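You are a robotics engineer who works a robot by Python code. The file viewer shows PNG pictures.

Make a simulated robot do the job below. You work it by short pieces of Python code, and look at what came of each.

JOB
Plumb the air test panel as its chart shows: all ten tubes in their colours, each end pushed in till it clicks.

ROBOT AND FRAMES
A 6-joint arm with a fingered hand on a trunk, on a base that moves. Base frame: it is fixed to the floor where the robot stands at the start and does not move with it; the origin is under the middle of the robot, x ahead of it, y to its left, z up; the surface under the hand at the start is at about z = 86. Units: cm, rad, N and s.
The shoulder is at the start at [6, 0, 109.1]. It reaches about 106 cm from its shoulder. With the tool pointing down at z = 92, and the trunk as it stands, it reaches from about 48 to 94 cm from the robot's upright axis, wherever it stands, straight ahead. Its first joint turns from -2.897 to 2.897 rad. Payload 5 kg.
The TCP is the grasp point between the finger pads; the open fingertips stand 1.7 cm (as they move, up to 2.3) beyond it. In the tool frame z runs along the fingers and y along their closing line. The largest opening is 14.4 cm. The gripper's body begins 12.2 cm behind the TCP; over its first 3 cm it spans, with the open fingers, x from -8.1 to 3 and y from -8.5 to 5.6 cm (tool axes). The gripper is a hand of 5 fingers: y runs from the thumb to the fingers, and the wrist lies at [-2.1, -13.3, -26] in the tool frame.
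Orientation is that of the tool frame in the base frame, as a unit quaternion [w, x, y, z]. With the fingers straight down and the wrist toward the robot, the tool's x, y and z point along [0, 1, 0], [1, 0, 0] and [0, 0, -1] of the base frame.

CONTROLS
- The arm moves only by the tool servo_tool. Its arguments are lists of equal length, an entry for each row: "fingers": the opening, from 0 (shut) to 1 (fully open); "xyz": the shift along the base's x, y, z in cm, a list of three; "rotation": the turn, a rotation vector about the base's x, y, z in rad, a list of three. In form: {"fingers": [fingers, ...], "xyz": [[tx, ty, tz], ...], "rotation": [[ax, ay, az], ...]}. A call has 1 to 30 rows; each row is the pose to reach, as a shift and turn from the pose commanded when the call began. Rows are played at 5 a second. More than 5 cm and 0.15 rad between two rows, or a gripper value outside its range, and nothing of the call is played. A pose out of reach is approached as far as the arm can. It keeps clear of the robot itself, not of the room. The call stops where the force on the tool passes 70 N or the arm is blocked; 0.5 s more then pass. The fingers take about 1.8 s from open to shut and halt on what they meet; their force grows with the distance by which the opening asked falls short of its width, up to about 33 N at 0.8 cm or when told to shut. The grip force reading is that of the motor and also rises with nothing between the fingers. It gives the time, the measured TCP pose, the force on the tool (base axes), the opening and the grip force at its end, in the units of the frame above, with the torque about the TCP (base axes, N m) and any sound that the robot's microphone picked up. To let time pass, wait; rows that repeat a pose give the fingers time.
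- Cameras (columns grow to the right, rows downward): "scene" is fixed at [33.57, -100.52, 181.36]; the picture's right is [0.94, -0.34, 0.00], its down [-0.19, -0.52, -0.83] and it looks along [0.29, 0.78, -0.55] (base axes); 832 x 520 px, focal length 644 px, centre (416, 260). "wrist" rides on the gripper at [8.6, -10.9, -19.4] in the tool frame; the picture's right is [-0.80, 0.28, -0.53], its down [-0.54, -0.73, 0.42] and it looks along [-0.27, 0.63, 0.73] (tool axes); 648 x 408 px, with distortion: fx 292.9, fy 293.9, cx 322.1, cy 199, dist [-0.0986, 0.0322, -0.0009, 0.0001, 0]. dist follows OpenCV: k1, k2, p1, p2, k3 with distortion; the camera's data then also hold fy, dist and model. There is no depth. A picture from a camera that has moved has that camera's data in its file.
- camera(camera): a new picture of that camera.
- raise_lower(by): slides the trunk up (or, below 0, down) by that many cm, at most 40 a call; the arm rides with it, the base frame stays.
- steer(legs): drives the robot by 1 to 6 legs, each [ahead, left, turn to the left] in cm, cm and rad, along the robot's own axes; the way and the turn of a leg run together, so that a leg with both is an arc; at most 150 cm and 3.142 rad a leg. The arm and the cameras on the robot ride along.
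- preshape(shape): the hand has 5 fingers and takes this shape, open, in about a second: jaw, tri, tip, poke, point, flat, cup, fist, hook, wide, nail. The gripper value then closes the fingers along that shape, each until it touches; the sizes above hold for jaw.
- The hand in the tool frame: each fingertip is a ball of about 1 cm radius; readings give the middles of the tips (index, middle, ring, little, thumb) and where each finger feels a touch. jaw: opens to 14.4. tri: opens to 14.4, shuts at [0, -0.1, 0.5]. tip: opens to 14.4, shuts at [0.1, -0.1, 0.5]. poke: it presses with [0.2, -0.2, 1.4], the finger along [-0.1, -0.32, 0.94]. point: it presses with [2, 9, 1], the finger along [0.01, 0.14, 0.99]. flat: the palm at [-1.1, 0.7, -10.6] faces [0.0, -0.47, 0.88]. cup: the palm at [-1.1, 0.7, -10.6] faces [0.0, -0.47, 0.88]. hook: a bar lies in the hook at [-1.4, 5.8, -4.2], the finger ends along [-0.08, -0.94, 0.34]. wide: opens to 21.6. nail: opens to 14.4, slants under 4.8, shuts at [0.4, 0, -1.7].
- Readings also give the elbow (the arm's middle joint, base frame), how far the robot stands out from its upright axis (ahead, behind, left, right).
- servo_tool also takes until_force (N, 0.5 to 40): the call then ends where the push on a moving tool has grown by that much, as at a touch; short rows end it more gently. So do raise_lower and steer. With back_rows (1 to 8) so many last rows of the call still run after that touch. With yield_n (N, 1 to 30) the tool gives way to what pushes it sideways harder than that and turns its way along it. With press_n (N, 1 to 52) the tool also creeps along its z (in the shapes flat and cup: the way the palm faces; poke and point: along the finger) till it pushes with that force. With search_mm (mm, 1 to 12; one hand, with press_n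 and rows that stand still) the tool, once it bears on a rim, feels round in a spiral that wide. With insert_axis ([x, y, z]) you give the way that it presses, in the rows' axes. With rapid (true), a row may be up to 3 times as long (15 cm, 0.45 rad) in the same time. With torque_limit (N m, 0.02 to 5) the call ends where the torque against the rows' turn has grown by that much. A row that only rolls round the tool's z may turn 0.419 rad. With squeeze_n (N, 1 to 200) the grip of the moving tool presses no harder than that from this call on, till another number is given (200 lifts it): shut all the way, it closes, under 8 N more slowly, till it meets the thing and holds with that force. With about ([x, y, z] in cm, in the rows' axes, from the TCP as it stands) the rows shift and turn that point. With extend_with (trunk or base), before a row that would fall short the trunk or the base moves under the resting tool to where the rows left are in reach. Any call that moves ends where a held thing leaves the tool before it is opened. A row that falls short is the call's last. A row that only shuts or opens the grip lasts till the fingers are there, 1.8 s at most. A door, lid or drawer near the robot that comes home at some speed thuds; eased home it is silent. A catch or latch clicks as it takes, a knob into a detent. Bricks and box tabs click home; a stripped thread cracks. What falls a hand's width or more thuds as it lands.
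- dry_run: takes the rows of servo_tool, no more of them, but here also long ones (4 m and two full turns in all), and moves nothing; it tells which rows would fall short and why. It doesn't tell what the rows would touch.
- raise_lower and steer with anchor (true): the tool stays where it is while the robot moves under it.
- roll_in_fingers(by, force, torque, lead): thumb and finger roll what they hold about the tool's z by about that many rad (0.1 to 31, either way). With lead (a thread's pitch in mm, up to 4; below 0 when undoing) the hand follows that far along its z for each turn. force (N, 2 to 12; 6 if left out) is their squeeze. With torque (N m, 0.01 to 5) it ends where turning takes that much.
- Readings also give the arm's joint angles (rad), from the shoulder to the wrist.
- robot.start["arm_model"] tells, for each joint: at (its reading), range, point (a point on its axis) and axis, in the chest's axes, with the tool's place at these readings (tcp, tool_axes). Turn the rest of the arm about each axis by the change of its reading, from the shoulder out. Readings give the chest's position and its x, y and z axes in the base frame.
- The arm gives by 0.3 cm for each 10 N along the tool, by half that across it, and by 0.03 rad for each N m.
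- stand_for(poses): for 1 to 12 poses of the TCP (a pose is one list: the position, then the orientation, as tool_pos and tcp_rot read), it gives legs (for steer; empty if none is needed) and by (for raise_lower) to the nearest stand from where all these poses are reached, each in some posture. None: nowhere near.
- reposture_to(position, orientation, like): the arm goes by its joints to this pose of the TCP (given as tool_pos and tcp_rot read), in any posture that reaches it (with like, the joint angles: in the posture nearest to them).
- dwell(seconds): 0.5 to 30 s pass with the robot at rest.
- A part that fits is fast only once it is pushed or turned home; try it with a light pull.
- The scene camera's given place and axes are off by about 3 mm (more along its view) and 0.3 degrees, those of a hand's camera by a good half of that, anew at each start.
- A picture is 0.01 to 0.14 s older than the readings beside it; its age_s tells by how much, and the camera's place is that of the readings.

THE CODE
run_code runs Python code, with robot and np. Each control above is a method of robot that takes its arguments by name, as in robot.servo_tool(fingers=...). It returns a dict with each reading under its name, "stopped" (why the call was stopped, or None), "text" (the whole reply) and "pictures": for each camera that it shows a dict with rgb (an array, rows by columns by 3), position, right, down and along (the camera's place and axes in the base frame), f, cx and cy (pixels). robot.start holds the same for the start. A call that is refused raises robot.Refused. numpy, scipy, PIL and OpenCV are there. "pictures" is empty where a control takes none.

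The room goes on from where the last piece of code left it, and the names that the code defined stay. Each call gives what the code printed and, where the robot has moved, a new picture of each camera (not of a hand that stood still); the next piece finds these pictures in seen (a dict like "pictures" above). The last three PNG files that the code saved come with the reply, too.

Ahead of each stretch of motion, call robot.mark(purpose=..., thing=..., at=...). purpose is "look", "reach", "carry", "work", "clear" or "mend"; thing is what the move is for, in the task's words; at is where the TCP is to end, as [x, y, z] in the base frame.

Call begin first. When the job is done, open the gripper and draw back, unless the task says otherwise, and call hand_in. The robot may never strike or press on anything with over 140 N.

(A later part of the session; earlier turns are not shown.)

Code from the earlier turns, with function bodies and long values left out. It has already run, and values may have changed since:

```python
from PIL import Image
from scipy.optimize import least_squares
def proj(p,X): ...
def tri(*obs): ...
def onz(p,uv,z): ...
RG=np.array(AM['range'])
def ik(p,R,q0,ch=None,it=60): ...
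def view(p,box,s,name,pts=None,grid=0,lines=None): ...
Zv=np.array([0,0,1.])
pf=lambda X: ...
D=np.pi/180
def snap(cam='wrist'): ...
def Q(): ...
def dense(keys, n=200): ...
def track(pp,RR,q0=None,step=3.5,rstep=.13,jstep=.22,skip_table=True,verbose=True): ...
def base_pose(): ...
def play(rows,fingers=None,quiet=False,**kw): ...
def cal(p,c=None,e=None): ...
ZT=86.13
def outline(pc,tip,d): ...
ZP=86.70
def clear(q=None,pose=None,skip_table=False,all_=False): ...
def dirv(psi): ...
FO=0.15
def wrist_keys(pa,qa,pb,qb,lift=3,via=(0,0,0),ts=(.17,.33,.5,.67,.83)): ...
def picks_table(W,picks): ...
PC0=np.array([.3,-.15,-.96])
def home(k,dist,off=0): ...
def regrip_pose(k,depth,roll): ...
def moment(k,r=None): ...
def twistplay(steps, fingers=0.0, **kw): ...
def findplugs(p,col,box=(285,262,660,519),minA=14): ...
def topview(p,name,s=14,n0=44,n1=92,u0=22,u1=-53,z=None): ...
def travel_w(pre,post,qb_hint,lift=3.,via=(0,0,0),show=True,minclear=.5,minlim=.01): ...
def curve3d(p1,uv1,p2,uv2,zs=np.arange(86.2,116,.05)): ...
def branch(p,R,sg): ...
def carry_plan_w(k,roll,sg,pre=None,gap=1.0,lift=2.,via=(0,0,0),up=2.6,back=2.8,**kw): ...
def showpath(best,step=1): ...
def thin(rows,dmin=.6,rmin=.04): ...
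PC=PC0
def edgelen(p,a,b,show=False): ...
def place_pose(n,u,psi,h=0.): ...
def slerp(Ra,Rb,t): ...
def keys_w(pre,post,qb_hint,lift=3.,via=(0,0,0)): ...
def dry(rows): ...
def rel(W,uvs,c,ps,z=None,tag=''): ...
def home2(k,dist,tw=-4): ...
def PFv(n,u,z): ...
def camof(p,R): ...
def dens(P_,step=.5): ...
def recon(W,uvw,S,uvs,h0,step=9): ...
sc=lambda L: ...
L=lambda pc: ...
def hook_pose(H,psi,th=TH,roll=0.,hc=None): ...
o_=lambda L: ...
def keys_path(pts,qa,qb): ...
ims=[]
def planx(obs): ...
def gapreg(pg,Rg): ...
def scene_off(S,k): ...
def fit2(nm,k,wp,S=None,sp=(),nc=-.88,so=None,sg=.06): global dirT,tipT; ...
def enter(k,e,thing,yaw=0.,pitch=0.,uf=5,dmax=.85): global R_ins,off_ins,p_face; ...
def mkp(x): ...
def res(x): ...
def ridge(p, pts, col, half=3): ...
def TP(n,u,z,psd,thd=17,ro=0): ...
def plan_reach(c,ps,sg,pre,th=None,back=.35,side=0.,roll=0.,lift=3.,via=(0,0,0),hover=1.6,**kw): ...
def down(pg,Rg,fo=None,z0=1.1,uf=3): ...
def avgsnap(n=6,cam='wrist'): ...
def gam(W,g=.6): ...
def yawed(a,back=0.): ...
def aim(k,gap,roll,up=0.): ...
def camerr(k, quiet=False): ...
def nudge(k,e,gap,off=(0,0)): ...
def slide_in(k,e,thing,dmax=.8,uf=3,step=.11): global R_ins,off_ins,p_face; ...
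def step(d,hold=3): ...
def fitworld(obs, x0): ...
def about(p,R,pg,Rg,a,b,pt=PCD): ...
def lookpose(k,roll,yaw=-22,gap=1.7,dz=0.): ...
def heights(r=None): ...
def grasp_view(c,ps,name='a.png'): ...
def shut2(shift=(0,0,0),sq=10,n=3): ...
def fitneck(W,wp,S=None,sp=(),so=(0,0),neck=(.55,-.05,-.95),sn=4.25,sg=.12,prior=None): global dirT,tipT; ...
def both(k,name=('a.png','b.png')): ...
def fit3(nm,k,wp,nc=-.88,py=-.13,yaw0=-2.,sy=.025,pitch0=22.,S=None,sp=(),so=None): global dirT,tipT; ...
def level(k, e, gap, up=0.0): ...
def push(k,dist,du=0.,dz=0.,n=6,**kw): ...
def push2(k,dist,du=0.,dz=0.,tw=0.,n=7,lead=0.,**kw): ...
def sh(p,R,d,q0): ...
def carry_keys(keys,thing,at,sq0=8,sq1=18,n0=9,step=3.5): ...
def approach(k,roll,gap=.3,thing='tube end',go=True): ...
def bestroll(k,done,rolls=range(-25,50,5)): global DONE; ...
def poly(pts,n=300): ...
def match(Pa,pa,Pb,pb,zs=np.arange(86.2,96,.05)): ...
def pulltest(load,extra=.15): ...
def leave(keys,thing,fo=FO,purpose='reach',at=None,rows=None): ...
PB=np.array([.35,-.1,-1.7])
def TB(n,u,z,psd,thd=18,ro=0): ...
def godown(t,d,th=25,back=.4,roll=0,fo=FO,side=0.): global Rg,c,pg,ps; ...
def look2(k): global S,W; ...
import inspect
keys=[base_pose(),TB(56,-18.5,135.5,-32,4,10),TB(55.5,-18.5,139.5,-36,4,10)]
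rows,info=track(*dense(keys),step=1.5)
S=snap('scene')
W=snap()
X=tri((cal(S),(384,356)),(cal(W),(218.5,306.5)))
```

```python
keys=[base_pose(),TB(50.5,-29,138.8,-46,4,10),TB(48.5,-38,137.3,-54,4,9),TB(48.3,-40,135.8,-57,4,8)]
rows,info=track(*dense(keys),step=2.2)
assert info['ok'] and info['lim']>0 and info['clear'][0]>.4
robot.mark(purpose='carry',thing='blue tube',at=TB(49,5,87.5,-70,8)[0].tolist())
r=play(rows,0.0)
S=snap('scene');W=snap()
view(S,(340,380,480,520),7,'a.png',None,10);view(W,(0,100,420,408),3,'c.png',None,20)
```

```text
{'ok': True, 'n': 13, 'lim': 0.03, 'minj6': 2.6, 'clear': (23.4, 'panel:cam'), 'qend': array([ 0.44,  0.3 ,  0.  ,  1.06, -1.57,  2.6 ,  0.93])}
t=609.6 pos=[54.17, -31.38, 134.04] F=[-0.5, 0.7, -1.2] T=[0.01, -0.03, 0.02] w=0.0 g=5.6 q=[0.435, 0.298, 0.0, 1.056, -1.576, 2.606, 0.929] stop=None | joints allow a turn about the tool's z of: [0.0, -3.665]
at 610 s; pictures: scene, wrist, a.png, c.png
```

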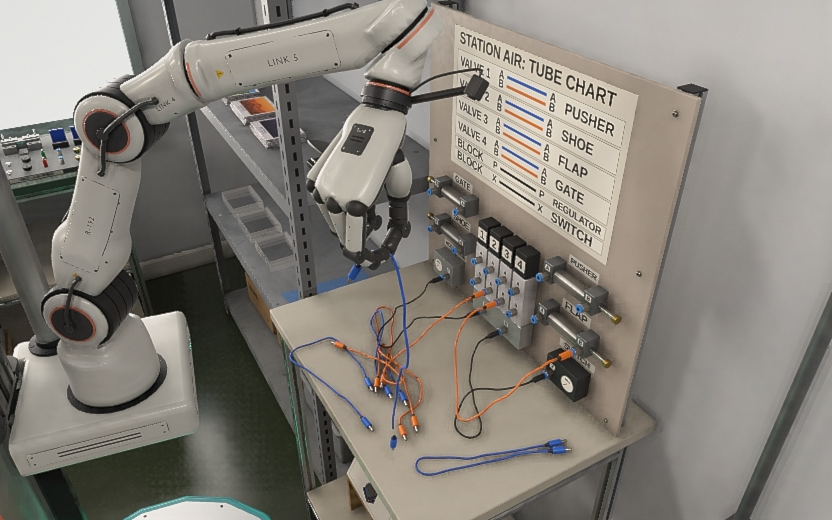

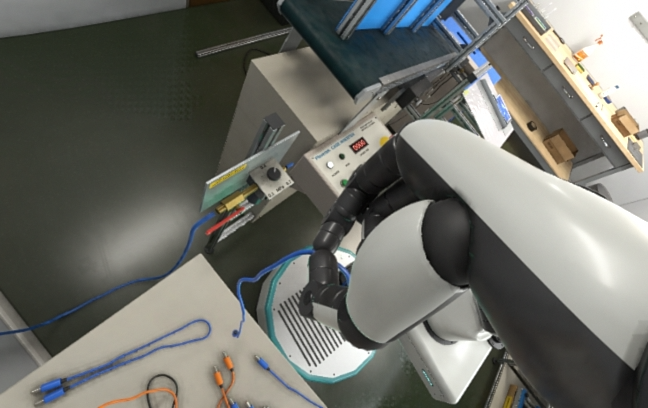

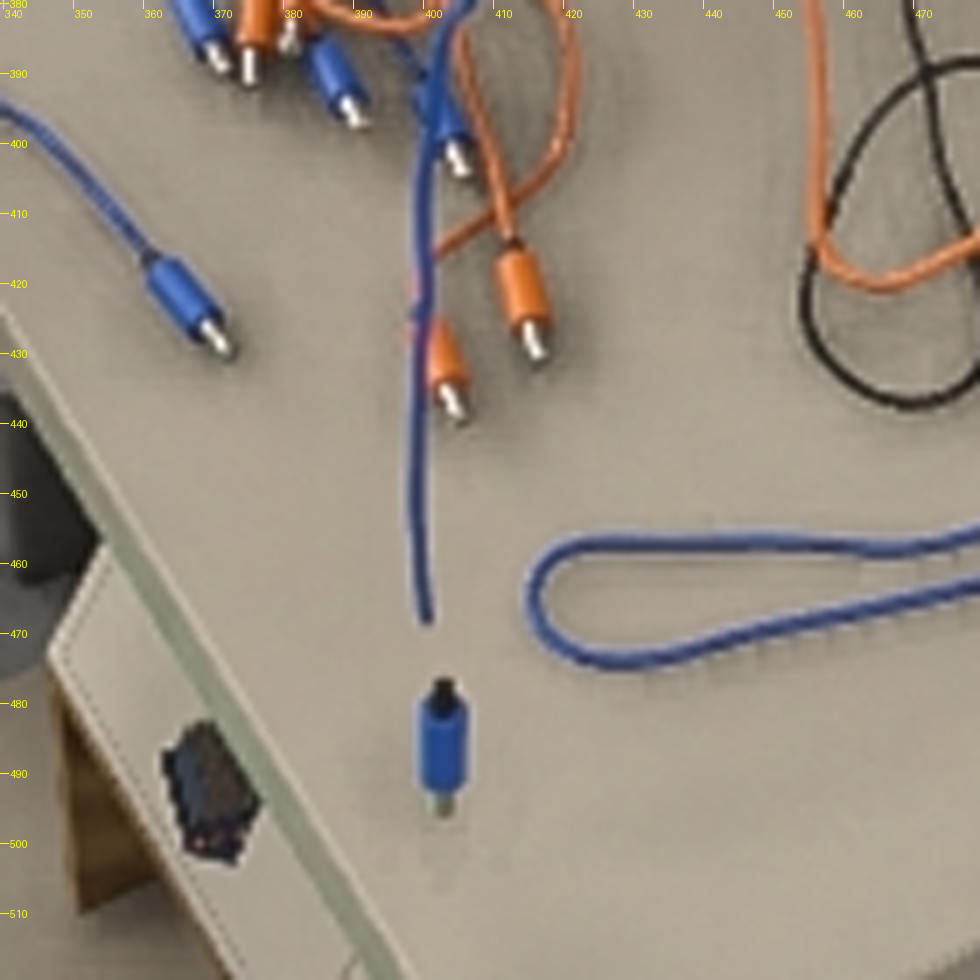

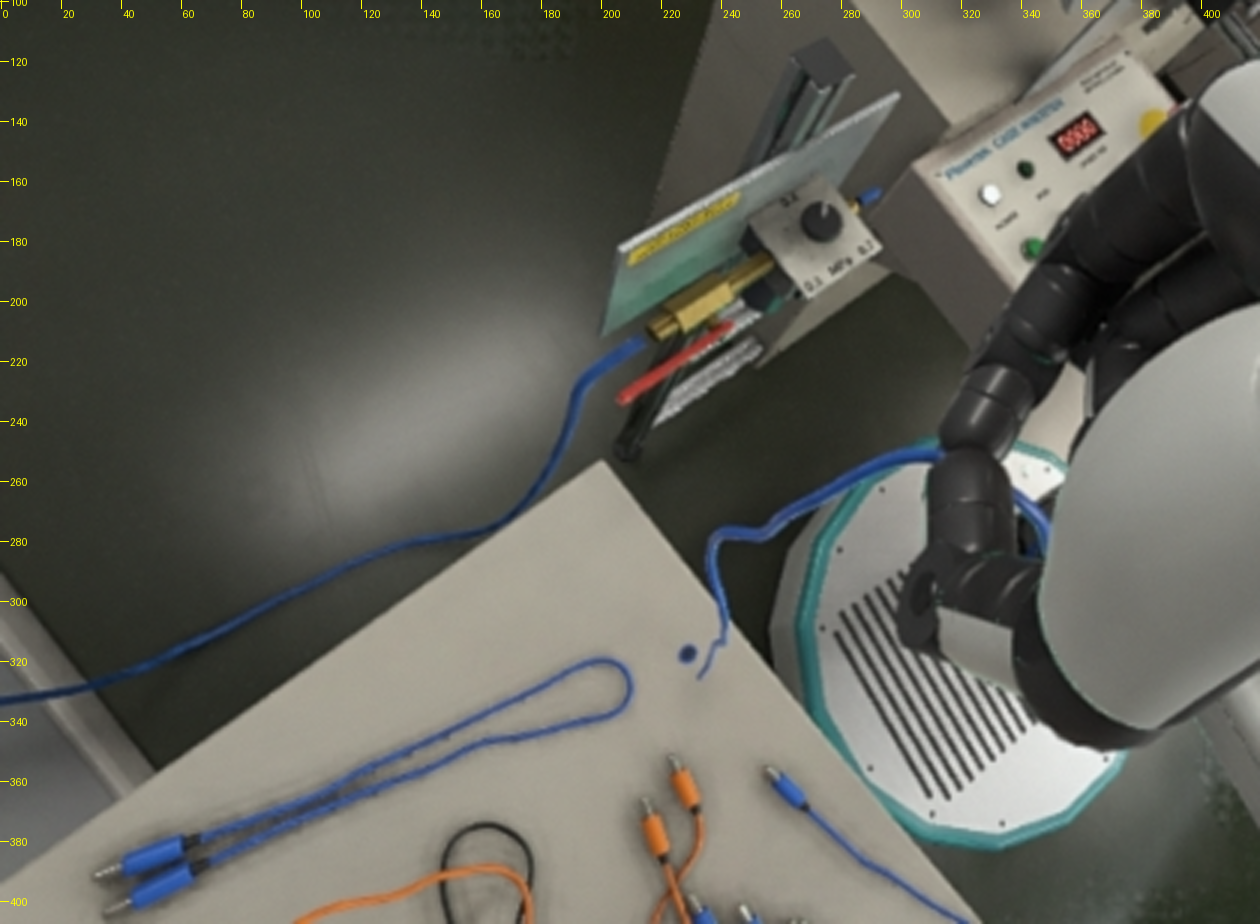

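```python
for i in range(3):
    r=robot.dwell(seconds=.7);S=snap('scene');view(S,(360,400,450,520),4,None)
    if i==0: ims=[]
    ims.append(view(S,(360,400,450,520),4,None,None,10))
Image.fromarray(np.hstack([np.array(x) for x in ims])).save('a.png')
W=snap();view(W,(180,260,280,360),8,'c.png',None,10)
```

```text
at 615 s; pictures: scene, wrist, a.png, c.png
```

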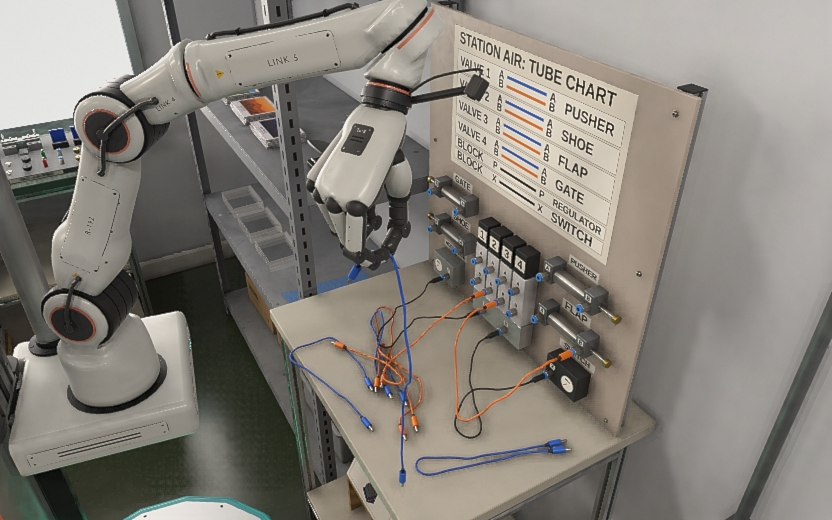

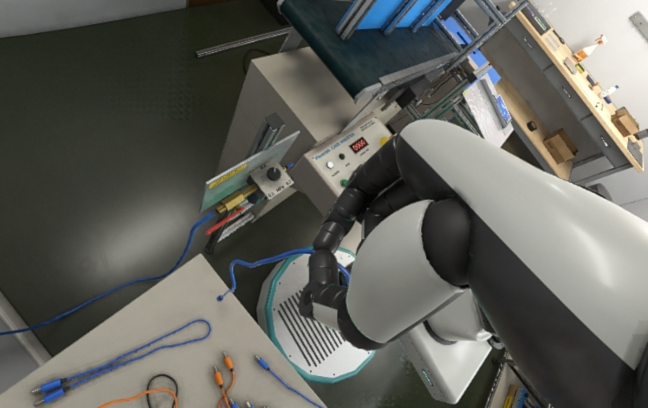

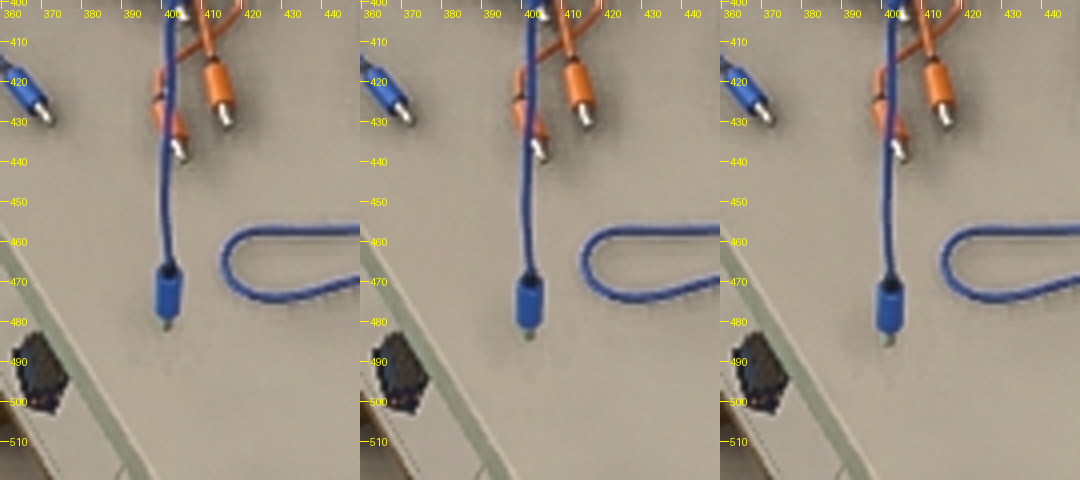

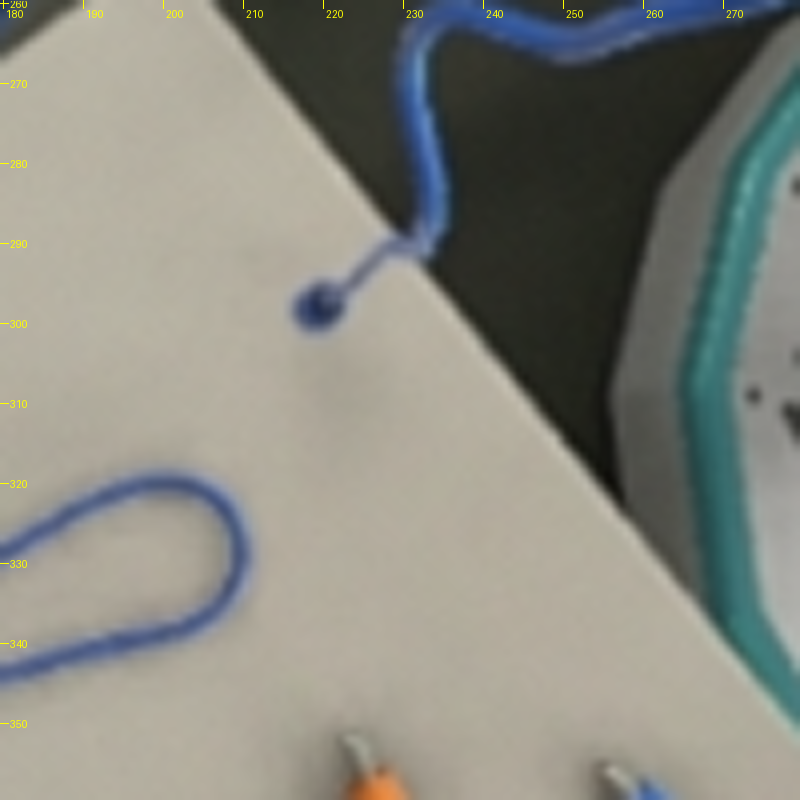

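```python
X=tri((cal(S),(402,477)),(cal(W),(219,298)));print(X, pf(X[0]))
keys=[base_pose(),TB(48.3,-38,133,-58,4,8),TB(48.3,-33,129,-60,4,8),TB(48.6,-20,116,-64,4,8),TB(49.5,-8,104.5,-66,4,8)]
rows,info=track(*dense(keys),step=2.2)
assert info['ok'] and info['lim']>0 and info['clear'][0]>.4
r=play(rows,0.0)
S=snap('scene');W=snap()
view(S,(250,220,480,520),4,'a.png',None,20);topview(S,'b.png')
```

```text
(array([ 55.92, -32.25,  89.72]), [0.07, 0.07]) [ 49.84 -41.02  89.72]
{'ok': True, 'n': 23, 'lim': 0.26, 'minj6': 1.75, 'clear': (18.7, 'post:wrist'), 'qend': array([-0.18,  0.17,  0.  ,  2.  , -0.71,  1.75,  2.45])}
t=621.0 pos=[50.04, 0.47, 102.62] F=[0.9, -0.1, 0.3] T=[0.0, -0.03, -0.01] w=0.0 g=5.4 q=[-0.173, 0.18, 0.0, 1.995, -0.71, 1.747, 2.443] stop=None | joints allow a turn about the tool's z of: [1.047, -1.571]
at 621 s; pictures: scene, wrist, a.png, b.png
```

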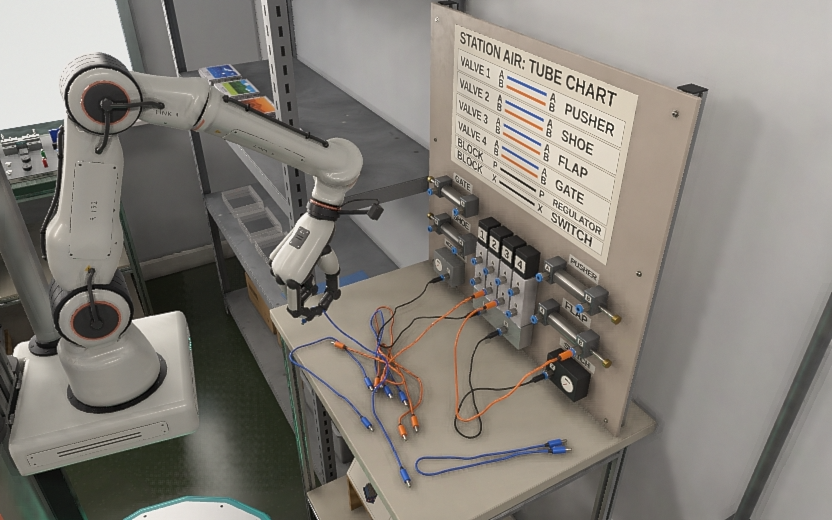

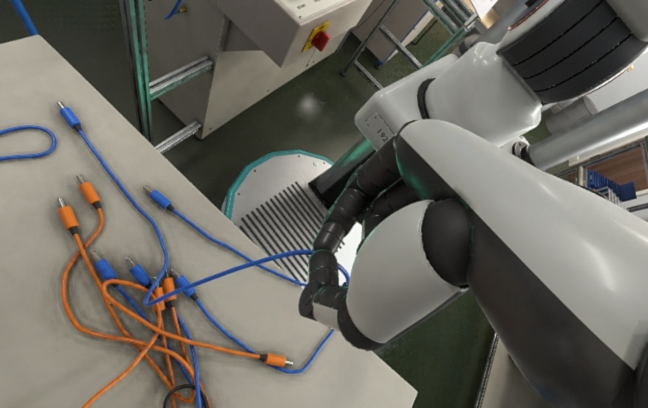

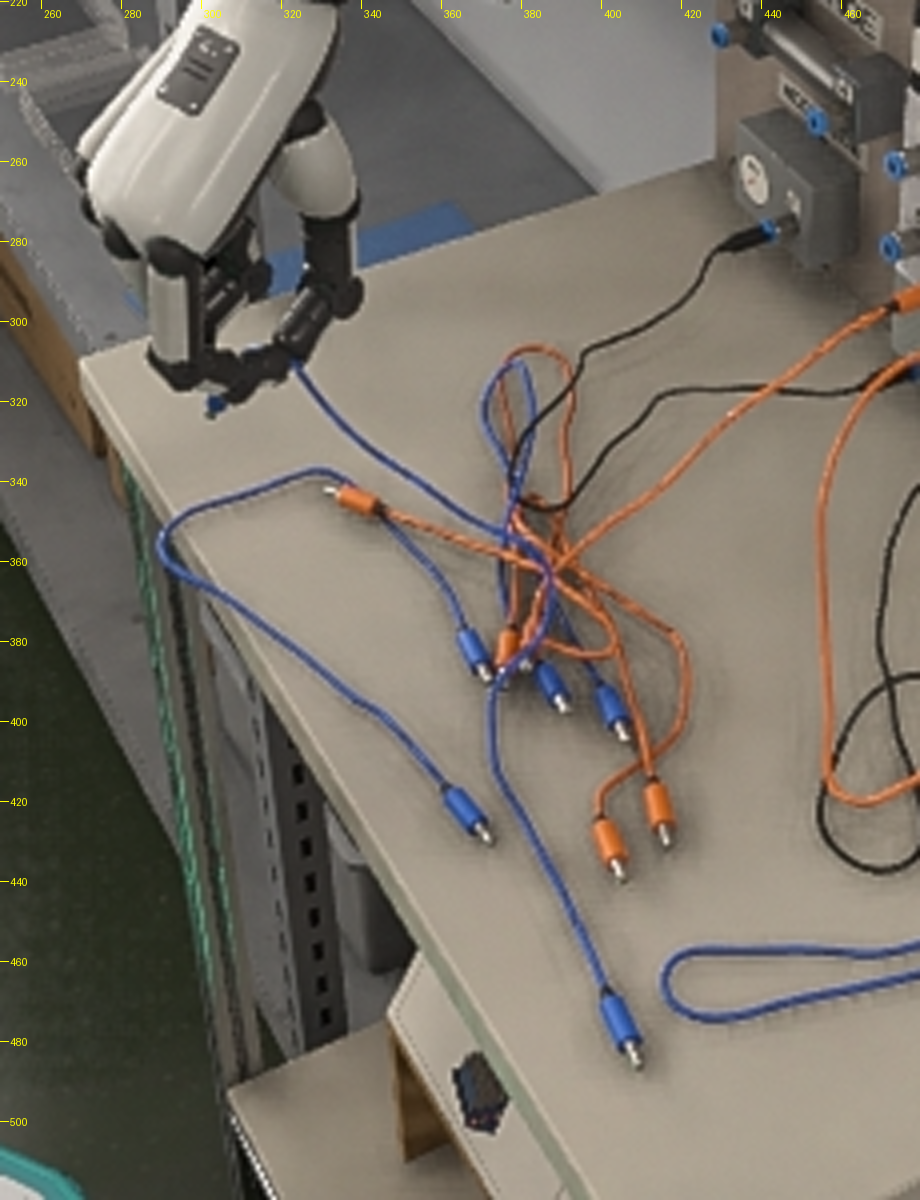

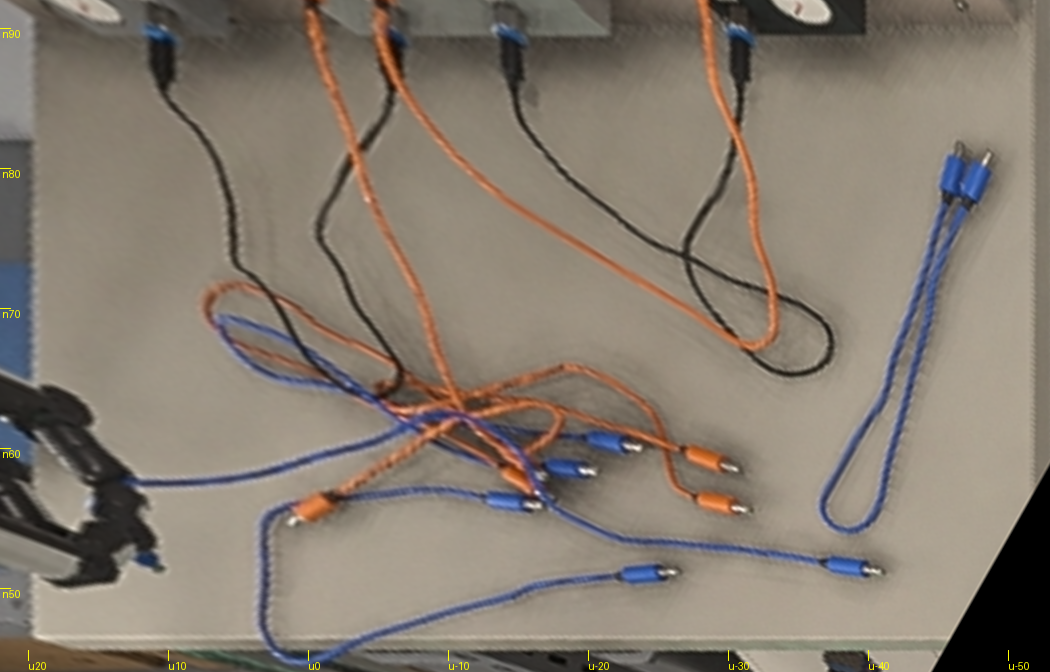

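```python
Sc=cal(S)
obs=[((55.5,-20,132,-30),(331,237)),((55.5,-18.5,139.5,-36),(326,193)),((49.5,-8,104.5,-66),(302,323))]
def res(x):
    o=[]
    for (n,u,z,ps_),uv in obs:
        X=PFv(n,u,z)+x[0]*dirv(ps_*D)+x[1]*dirv((ps_+90)*D)+x[2]*Zv;o+=list(proj(Sc,X)-uv)
    return o
s=least_squares(res,[-5,0,-7]);print(s.x,s.fun.round(1))
for hp in [(50,2,99,-80,6),(54,7,95.5,-95,8),(52.5,6.5,91,-95,10),(51,6,87.6,-95,12)]:
    p,R=TB(*hp,3);q,e=ik(p,R,Q());print(hp,q.round(2),'%.3f'%e,clear(q,skip_table=True),pf(PFv(*hp[:3])+s.x[0]*dirv(hp[3]*D)+s.x[1]*dirv((hp[3]+90)*D)+s.x[2]*Zv).round(1))
```

```text
[-6.6  -0.19 -7.7 ] [ 0.4  0.5 -0.3 -0.2  0.1 -0.3]
(50, 2, 99, -80, 6) [-0.35  0.4   0.    1.88 -0.53  1.77  2.8 ] 0.000 (10.1, 'post:wrist') [49.8  8.6 91.3]
(54, 7, 95.5, -95, 8) [-0.37  0.58  0.    1.69 -0.39  1.76  3.05] 0.000 (6.4, 'board:palm2') [55.5 13.4 87.8]
(52.5, 6.5, 91, -95, 10) [-0.38  0.64  0.    1.74 -0.36  1.63  3.12] 0.000 (5.3, 'table:thb2') [54.  12.9 83.3]
(51, 6, 87.6, -95, 12) [-0.39  0.68  0.    1.78 -0.34  1.54  3.18] 0.000 (1.9, 'table:thb2') [52.5 12.4 79.9]
at 621 s; pictures: none, as the robot has not moved
```

```python
keys=[base_pose(),TB(52,0,99,-72,6,5),TB(57,4.3,94.6,-76,8,2),TB(54.8,5,90.8,-76,11,0),TB(51,5.6,87.9,-76,13,0)]
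rows,info=track(*dense(keys),step=1.6)
assert info['ok'] and info['lim']>0 and info['clear'][0]>.4
r=play(rows,0.0)
S=snap('scene');W=snap()
view(S,(250,240,450,440),5,'a.png',None,20);topview(S,'b.png')
```

```text
{'ok': True, 'n': 20, 'lim': 0.01, 'minj6': 1.61, 'clear': (1.9, 'table:thb2'), 'qend': array([-0.47,  0.7 ,  0.  ,  1.77, -0.52,  1.61,  2.99])}
t=625.5 pos=[49.27, 13.72, 86.08] F=[0.6, -0.5, 0.4] T=[-0.04, -0.02, -0.01] w=0.0 g=5.0 q=[-0.471, 0.7, 0.0, 1.768, -0.52, 1.616, 2.99] stop=None | joints allow a turn about the tool's z of: [0.0, -2.793]
at 626 s; pictures: scene, wrist, a.png, b.png
```

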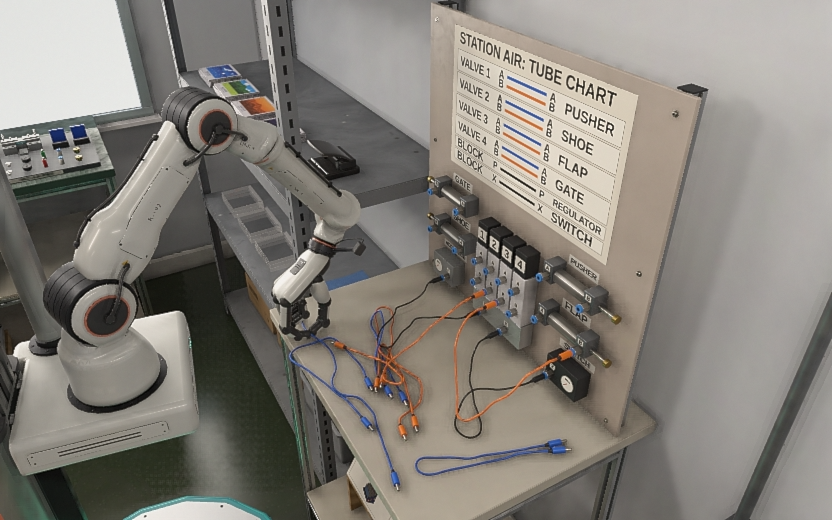

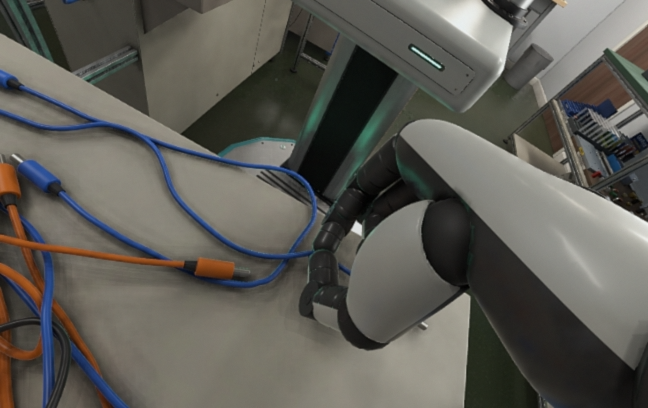

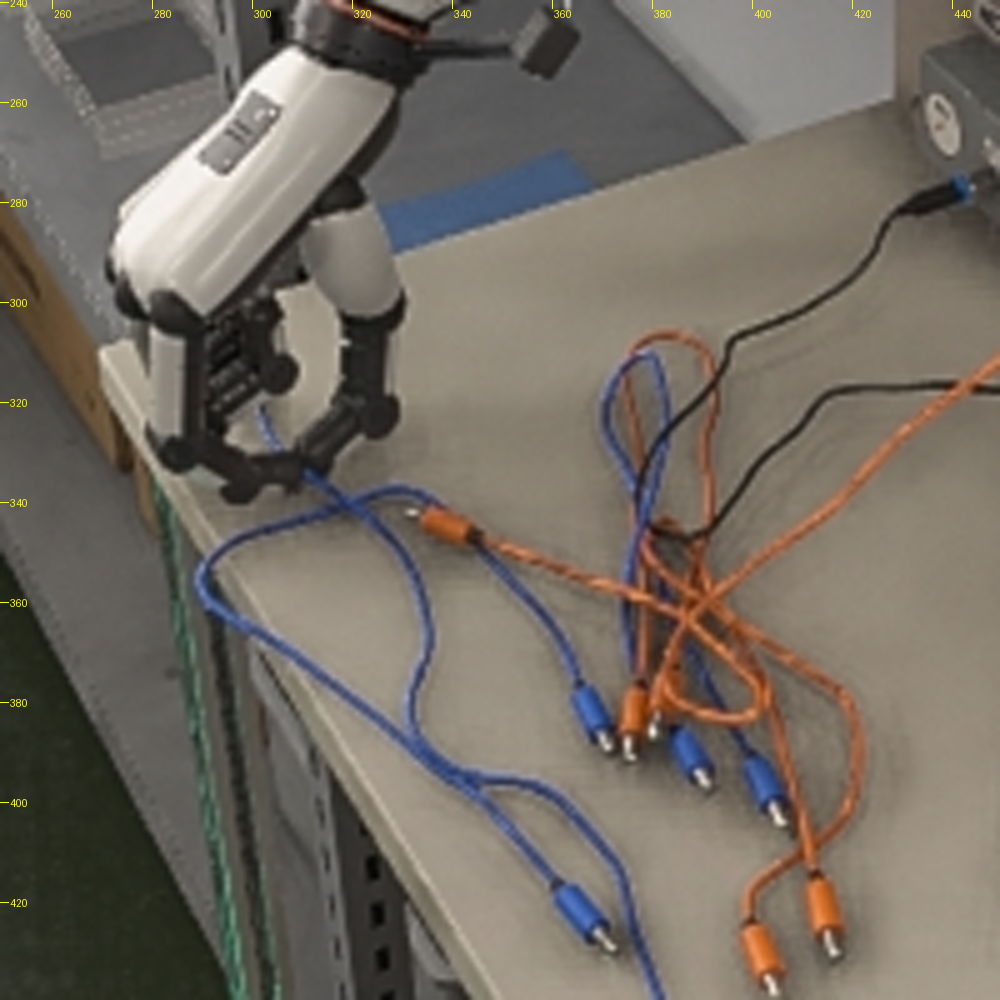

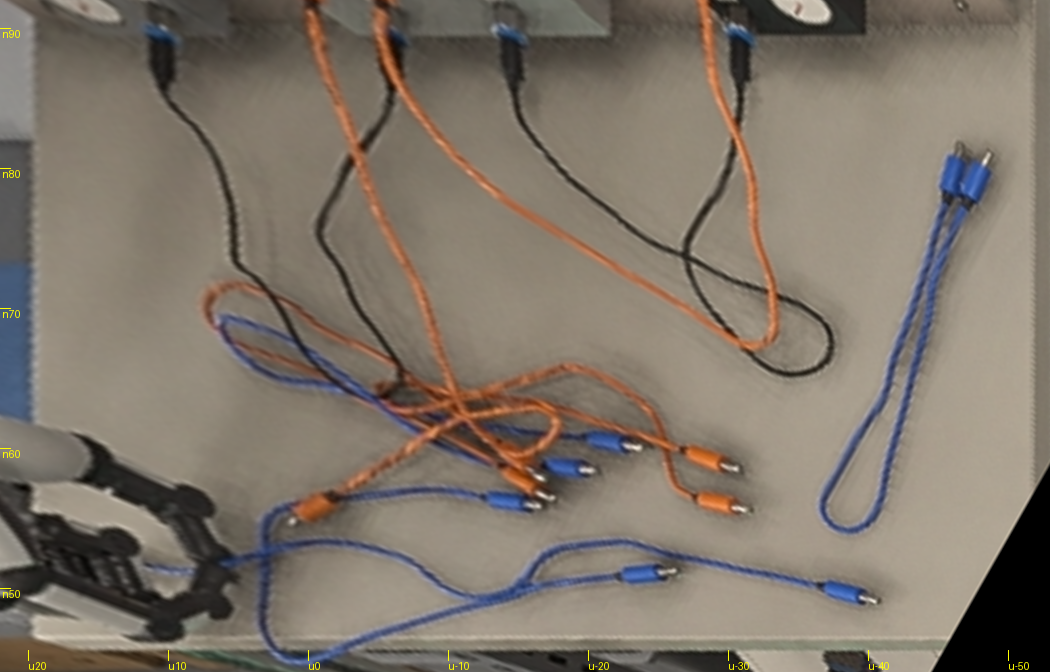

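```python
Wc=cal(W)
print('b4 tip',pf(onz(Wc,(426,327),ZP)).round(1),'tube',pf(onz(Wc,(346,270),ZT+.5)).round(1))
view(W,(130,170,330,310),6,'a.png',None,10)
c6,ps6=picks_table(W,[(0,(250,273)),(1.3,(233.5,270.5)),(3.6,(195.5,267))]);print(pf(c6))
for uv in [(200,222),(215,237),(235,248),(260,255),(290,255)]: print(uv,pf(onz(Wc,uv,ZT+.25)).round(1),pf(onz(Wc,uv,ZT+1)).round(1))
for uv in [(170,262),(205,280),(235,284),(265,281),(285,262)]: print('B12',uv,pf(onz(Wc,uv,ZT+.25)).round(1))
print(FO,PB,PC0,PC)
```

```text
b4 tip [52.1 15.6 86.7] tube [50.9  7.8 86.6]
plug [55.16  8.28 86.7 ] psi 123.0 scale 1.03
[55.77 -0.91 86.7 ]
(200, 222) [53.1 -3.8 86.4] [53.5 -3.6 87.1]
(215, 237) [53.6 -2.2 86.4] [53.9 -2.1 87.1]
(235, 248) [53.6 -0.6 86.4] [53.9 -0.5 87.1]
(260, 255) [53.1  1.3 86.4] [53.5  1.3 87.1]
(290, 255) [51.9  3.3 86.4] [52.3  3.2 87.1]
B12 (170, 262) [56.7 -3.7 86.4]
B12 (205, 280) [56.6 -1.1 86.4]
B12 (235, 284) [55.9  0.8 86.4]
B12 (265, 281) [54.7  2.5 86.4]
B12 (285, 262) [52.7  3.2 86.4]
0.15 [ 0.35 -0.1  -1.7 ] [ 0.3  -0.15 -0.96] [ 0.3  -0.15 -0.96]
at 626 s; pictures: a.png
```

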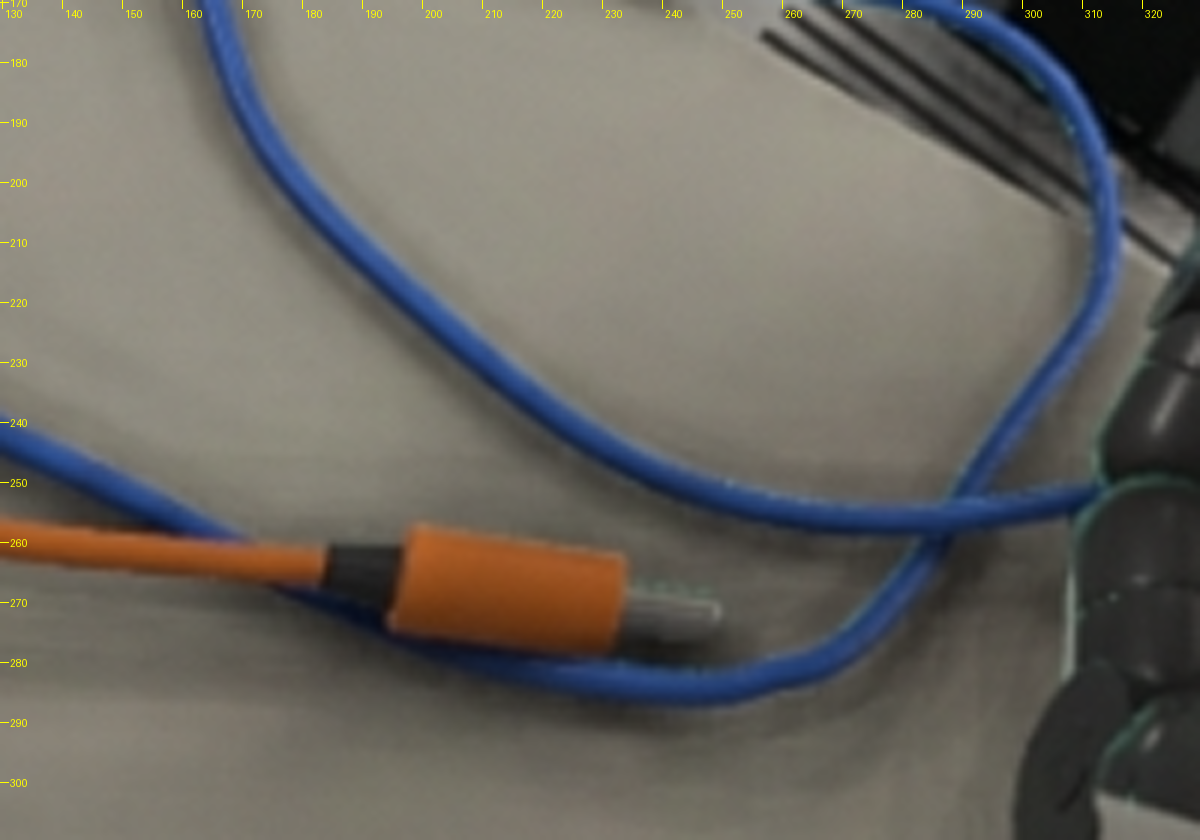

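```python
pa,Ra=TB(48.9,6.2,87.55,-73,13,0)
print(ik(pa,Ra,Q())[0].round(2))
pre=[(pa,Ra),(pa+[0,0,1.6],Ra),TB(50,5,93.5,-68,14,0)]
c6[2]=ZP
best,pg,Rg=plan_reach(c6,ps6,-1,pre,th=25*D,back=.4,hover=2.0,lift=4)
tipT=np.array([2.93,-.17,.05]);dirT=np.array([np.cos(24*D),0,np.sin(24*D)])
print(best is not None)
qg=ik(pg,Rg,best[1]['qend'])[0]
for ro in (20,25,30,35):
    for sg in (1,-1):
        try:
            q=branch(*aim('shoeB',-1.7,ro),sg);print(ro,sg,q.round(2),clear(q,skip_table=True,all_=True)[:3])
        except Exception as ex: print(ro,sg,ex)
```

```text
[-0.51  0.66  0.    1.85 -0.51  1.56  3.  ]
at grasp [ 0.25  0.52  0.    2.22 -1.53 -0.88  1.47] [(1.3, 'table:thb2'), (17.2, 'P:kn4')]
{'ok': True, 'n': 31, 'lim': -0.07, 'minj6': 0.0, 'clear': (-0.2, 'post:wrist'), 'qend': array([ 0.25,  0.47,  0.  ,  2.23, -1.57, -0.89,  1.54])}
False
Traceback (most recent call last):
  File "code333", line 8, in <module>
    qg=ik(pg,Rg,best[1]['qend'])[0]
                ~~~~^^^
TypeError: 'NoneType' object is not subscriptable
at 626 s; pictures: none, as the robot has not moved
```

```python
pa,Ra=TB(48.9,6.2,87.55,-71,13,0)
pre=[(pa,Ra),(pa+[0,0,1.6],Ra),TB(50.5,3,94,-62,14,0)]
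for via in [(0,0,0),(0,-4,0),(0,-8,0),(2,-11,0)]:
    best,pg,Rg=plan_reach(c6,ps6,-1,pre,th=25*D,back=.4,hover=2.0,lift=4,via=via,minlim=0.);print(via,best is not None)
for ro in (20,25,30,35):
    for sg in (1,-1):
        try:
            q=branch(*aim('shoeB',-1.7,ro),sg);print(ro,sg,q.round(2),clear(q,skip_table=True,all_=True)[:3])
        except Exception as ex: print(ro,sg,ex)
```

```text
at grasp [ 0.25  0.52  0.    2.22 -1.53 -0.88  1.47] [(1.3, 'table:thb2'), (17.2, 'P:kn4')]
{'ok': True, 'n': 31, 'lim': -0.07, 'minj6': 0.0, 'clear': (0.9, 'post:wrist'), 'qend': array([ 0.25,  0.47,  0.  ,  2.23, -1.57, -0.89,  1.54])}
(0, 0, 0) False
at grasp [ 0.25  0.52  0.    2.22 -1.53 -0.88  1.47] [(1.3, 'table:thb2'), (17.2, 'P:kn4')]
{'ok': True, 'n': 31, 'lim': -0.09, 'minj6': 0.0, 'clear': (1.0, 'post:wrist'), 'qend': array([ 0.25,  0.47,  0.  ,  2.23, -1.57, -0.89,  1.54])}
(0, -4, 0) False
at grasp [ 0.25  0.52  0.    2.22 -1.53 -0.88  1.47] [(1.3, 'table:thb2'), (17.2, 'P:kn4')]
{'ok': True, 'n': 31, 'lim': -0.1, 'minj6': 0.0, 'clear': (1.0, 'post:wrist'), 'qend': array([ 0.25,  0.47,  0.  ,  2.23, -1.57, -0.89,  1.54])}
(0, -8, 0) False
at grasp [ 0.25  0.52  0.    2.22 -1.53 -0.88  1.47] [(1.3, 'table:thb2'), (17.2, 'P:kn4')]
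{'ok': True, 'n': 31, 'lim': -0.05, 'minj6': 0.0, 'clear': (1.0, 'post:wrist'), 'qend': array([ 0.25,  0.47,  0.  ,  2.23, -1.57, -0.89,  1.54])}
(2, -11, 0) False
20 1 [-0.44  0.62  0.    1.42 -0.81  1.08  2.04] [(2.0, 'gateB:thb3'), (2.4, 'parts:idx'), (3.1, 'shoeA:pip')]
20 -1 'NoneType' object has no attribute 'round'
25 1 [-0.41  0.6   0.    1.44 -0.69  1.01  2.  ] [(1.6, 'gateB:thb3'), (2.4, 'parts:idx'), (2.9, 'shoeA:pip')]
25 -1 'NoneType' object has no attribute 'round'
30 1 [-0.37  0.58  0.    1.46 -0.56  0.95  1.94] [(1.4, 'gateB:thb3'), (2.4, 'parts:idx'), (2.8, 'shoeA:pip')]
30 -1 'NoneType' object has no attribute 'round'
35 1 [-0.34  0.57  0.    1.48 -0.42  0.91  1.86] [(1.4, 'gateB:thb3'), (2.4, 'parts:idx'), (2.8, 'shoeA:pip')]
35 -1 'NoneType' object has no attribute 'round'
at 626 s; pictures: none, as the robot has not moved
```

```python
pre=[(pa,Ra),(pa+[0,0,1.6],Ra),TB(50.5,2,93.5,-58,10,3)]
post=[(pg+[0,0,5.5],Rg),(pg+[0,0,3.2],Rg),(pg+[0,0,2],Rg)]
q=Q()
for p,R in pre: q=ik(p,R,q)[0]
qb=branch(*post[0],-1);print(q.round(2),qb.round(2),RG.round(2).tolist())
mk=wrist_keys(pre[-1][0],q,post[0][0],qb,lift=4,via=np.array([0,-5,0.]))
pp,RR=dense(pre+[(a,b) for a,b,c in mk]+post,240);q=Q()
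for i,(p,R) in enumerate(zip(pp,RR)):
    q,e=ik(p,R,q,it=25)
    if i%10==0: print(i,pf(p).round(1),q.round(2),clear(q,skip_table=True))
```

```text
[-0.47  0.47  0.    1.95 -0.66  1.57  2.76] [ 0.25  0.38  0.    2.24 -1.65 -0.91  1.66] [[-2.86, 2.86], [-1.47, 2.06], [0.0, 0.0], [0.03, 2.57], [-2.86, 2.86], [-2.86, 2.86], [-3.0, 3.0]]
0 [48.6  6.1 85.8] [-0.52  0.66  0.    1.85 -0.52  1.55  2.99] (1.0, 'post:wrist')
10 [49.2  4.9 89.5] [-0.51  0.57  0.    1.88 -0.58  1.61  2.91] (2.0, 'post:wrist')
20 [50.3  1.9 91.8] [-0.47  0.46  0.    1.96 -0.66  1.56  2.76] (4.5, 'post:wrist')
30 [50.5  0.8 92.5] [-0.47  0.39  0.    2.03 -0.7   1.48  2.69] (5.2, 'post:wrist')
40 [50.6  0.  93.1] [-0.47  0.31  0.    2.12 -0.73  1.38  2.64] (6.0, 'post:wrist')
50 [50.7 -0.6 93.4] [-0.48  0.24  0.    2.2  -0.77  1.27  2.61] (7.5, 'post:wrist')
60 [50.8 -1.2 93.8] [-0.47  0.17  0.    2.29 -0.82  1.17  2.58] (9.5, 'post:wrist')
70 [50.9 -1.9 94.2] [-0.45  0.1   0.    2.37 -0.86  1.05  2.54] (9.8, 'table:idx2')
80 [51.1 -2.6 94.6] [-0.42  0.03  0.    2.44 -0.91  0.94  2.49] (10.1, 'table:idx2')
90 [51.3 -3.2 95. ] [-0.38 -0.03  0.    2.51 -0.96  0.81  2.43] (10.3, 'table:idx2')
100 [51.5 -3.6 95.2] [-0.33 -0.08  0.    2.56 -1.01  0.69  2.37] (10.5, 'table:idx2')
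110 [51.8 -4.1 95.3] [-0.27 -0.12  0.    2.6  -1.06  0.56  2.3 ] (10.7, 'table:idx2')
120 [52.  -4.4 95.4] [-0.19 -0.14  0.    2.64 -1.11  0.42  2.24] (10.9, 'table:idx2')
130 [52.4 -4.6 95.4] [-0.13 -0.15  0.    2.66 -1.18  0.28  2.19] (10.8, 'table:lit')
140 [52.7 -4.6 95.3] [-0.05 -0.13  0.    2.66 -1.24  0.14  2.14] (10.7, 'table:lit')
150 [53.  -4.5 95.1] [ 0.01 -0.11  0.    2.65 -1.33  0.    2.12] (10.5, 'table:lit')
160 [53.4 -4.5 94.8] [ 0.08 -0.07  0.    2.63 -1.34 -0.13  2.  ] (10.3, 'table:lit')
170 [53.7 -4.2 94.4] [ 0.13 -0.02  0.    2.59 -1.39 -0.26  1.95] (10.0, 'table:lit')
180 [54.1 -3.8 94. ] [ 0.18  0.04  0.    2.55 -1.44 -0.39  1.9 ] (9.6, 'table:lit')
190 [54.5 -3.4 93.5] [ 0.21  0.1   0.    2.5  -1.48 -0.5   1.84] (9.1, 'table:lit')
200 [54.9 -2.8 93.1] [ 0.24  0.17  0.    2.44 -1.53 -0.63  1.78] (8.8, 'table:lit')
210 [55.3 -2.1 92.7] [ 0.25  0.25  0.    2.35 -1.6  -0.77  1.74] (8.5, 'table:lit')
220 [55.7 -1.5 92.2] [ 0.25  0.32  0.    2.28 -1.64 -0.87  1.7 ] (7.9, 'table:thb2')
230 [55.8 -1.2 91.3] [ 0.25  0.37  0.    2.24 -1.65 -0.91  1.66] (6.9, 'table:thb2')
at 626 s; pictures: none, as the robot has not moved
```

```python
pa,Ra=TB(48.9,5.8,87.55,-73,10,0)
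pre=[(pa,Ra),(pa+[0,0,1.6],Ra),TB(51,2.5,93.5,-60,9,3)]
for via in [(5,-2,0),(7,-2,0),(9,-2,0)]:
    best,pg,Rg=plan_reach(c6,ps6,-1,pre,th=25*D,back=.4,hover=2.0,lift=4,via=via,minlim=0.);print(via,best is not None)
    if best is not None: break
assert best is not None
rows,info=track(*dense([base_pose(),(pa,Ra)]),step=1.0);assert info['clear'][0]>1.2
r=play(rows,0.0)
robot.mark(purpose='clear',thing='blue tube',at=pre[-1][0].tolist())
r=play([(pa,Ra)]*2+best[0][:3],[.06,.12,FO,FO,FO])
robot.mark(purpose='reach',thing='orange tube end for SHOE B',at=pg.tolist())
r=play(best[0][3:],FO)
S=snap('scene');W=snap();view(W,(220,190,400,330),6,'a.png',None,10,outline(cal(W),c6+2.45*dirv(ps6),dirv(ps6)));topview(S,'b.png')
```

```text
at grasp [ 0.25  0.52  0.    2.22 -1.53 -0.88  1.47] [(1.3, 'table:thb2'), (17.2, 'P:kn4')]
{'ok': True, 'n': 33, 'lim': 0.05, 'minj6': 0.0, 'clear': (1.6, 'table:thb2'), 'qend': array([ 0.25,  0.47,  0.  ,  2.23, -1.57, -0.89,  1.54])}
(5, -2, 0) True
{'ok': True, 'n': 5, 'lim': 0.01, 'minj6': 1.54, 'clear': (1.6, 'table:thb2'), 'qend': array([-0.48,  0.65,  0.  ,  1.86, -0.48,  1.54,  2.95])}
t=627.3 pos=[47.15, 13.72, 85.74] F=[-0.3, 0.7, -0.1] T=[0.0, -0.02, 0.0] w=0.0 g=5.5 q=[-0.48, 0.653, 0.0, 1.855, -0.482, 1.548, 2.948] stop=None | joints allow a turn about the tool's z of: [0.0, -2.443]
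t=629.6 pos=[49.61, 10.72, 91.58] F=[0.0, 0.0, -0.2] T=[0.02, -0.02, 0.01] w=1.98 g=0.0 q=[-0.452, 0.49, 0.0, 1.915, -0.627, 1.593, 2.756] stop=None | joints allow a turn about the tool's z of: [0.524, -1.92]
t=636.1 pos=[55.47, 8.01, 87.65] F=[-0.5, 0.1, 0.3] T=[0.01, 0.0, 0.01] w=1.98 g=0.0 q=[0.25, 0.471, 0.0, 2.229, -1.573, -0.888, 1.538] stop=None | joints allow a turn about the tool's z of: [0.698, -3.665]
at 636 s; pictures: scene, wrist, a.png, b.png
```

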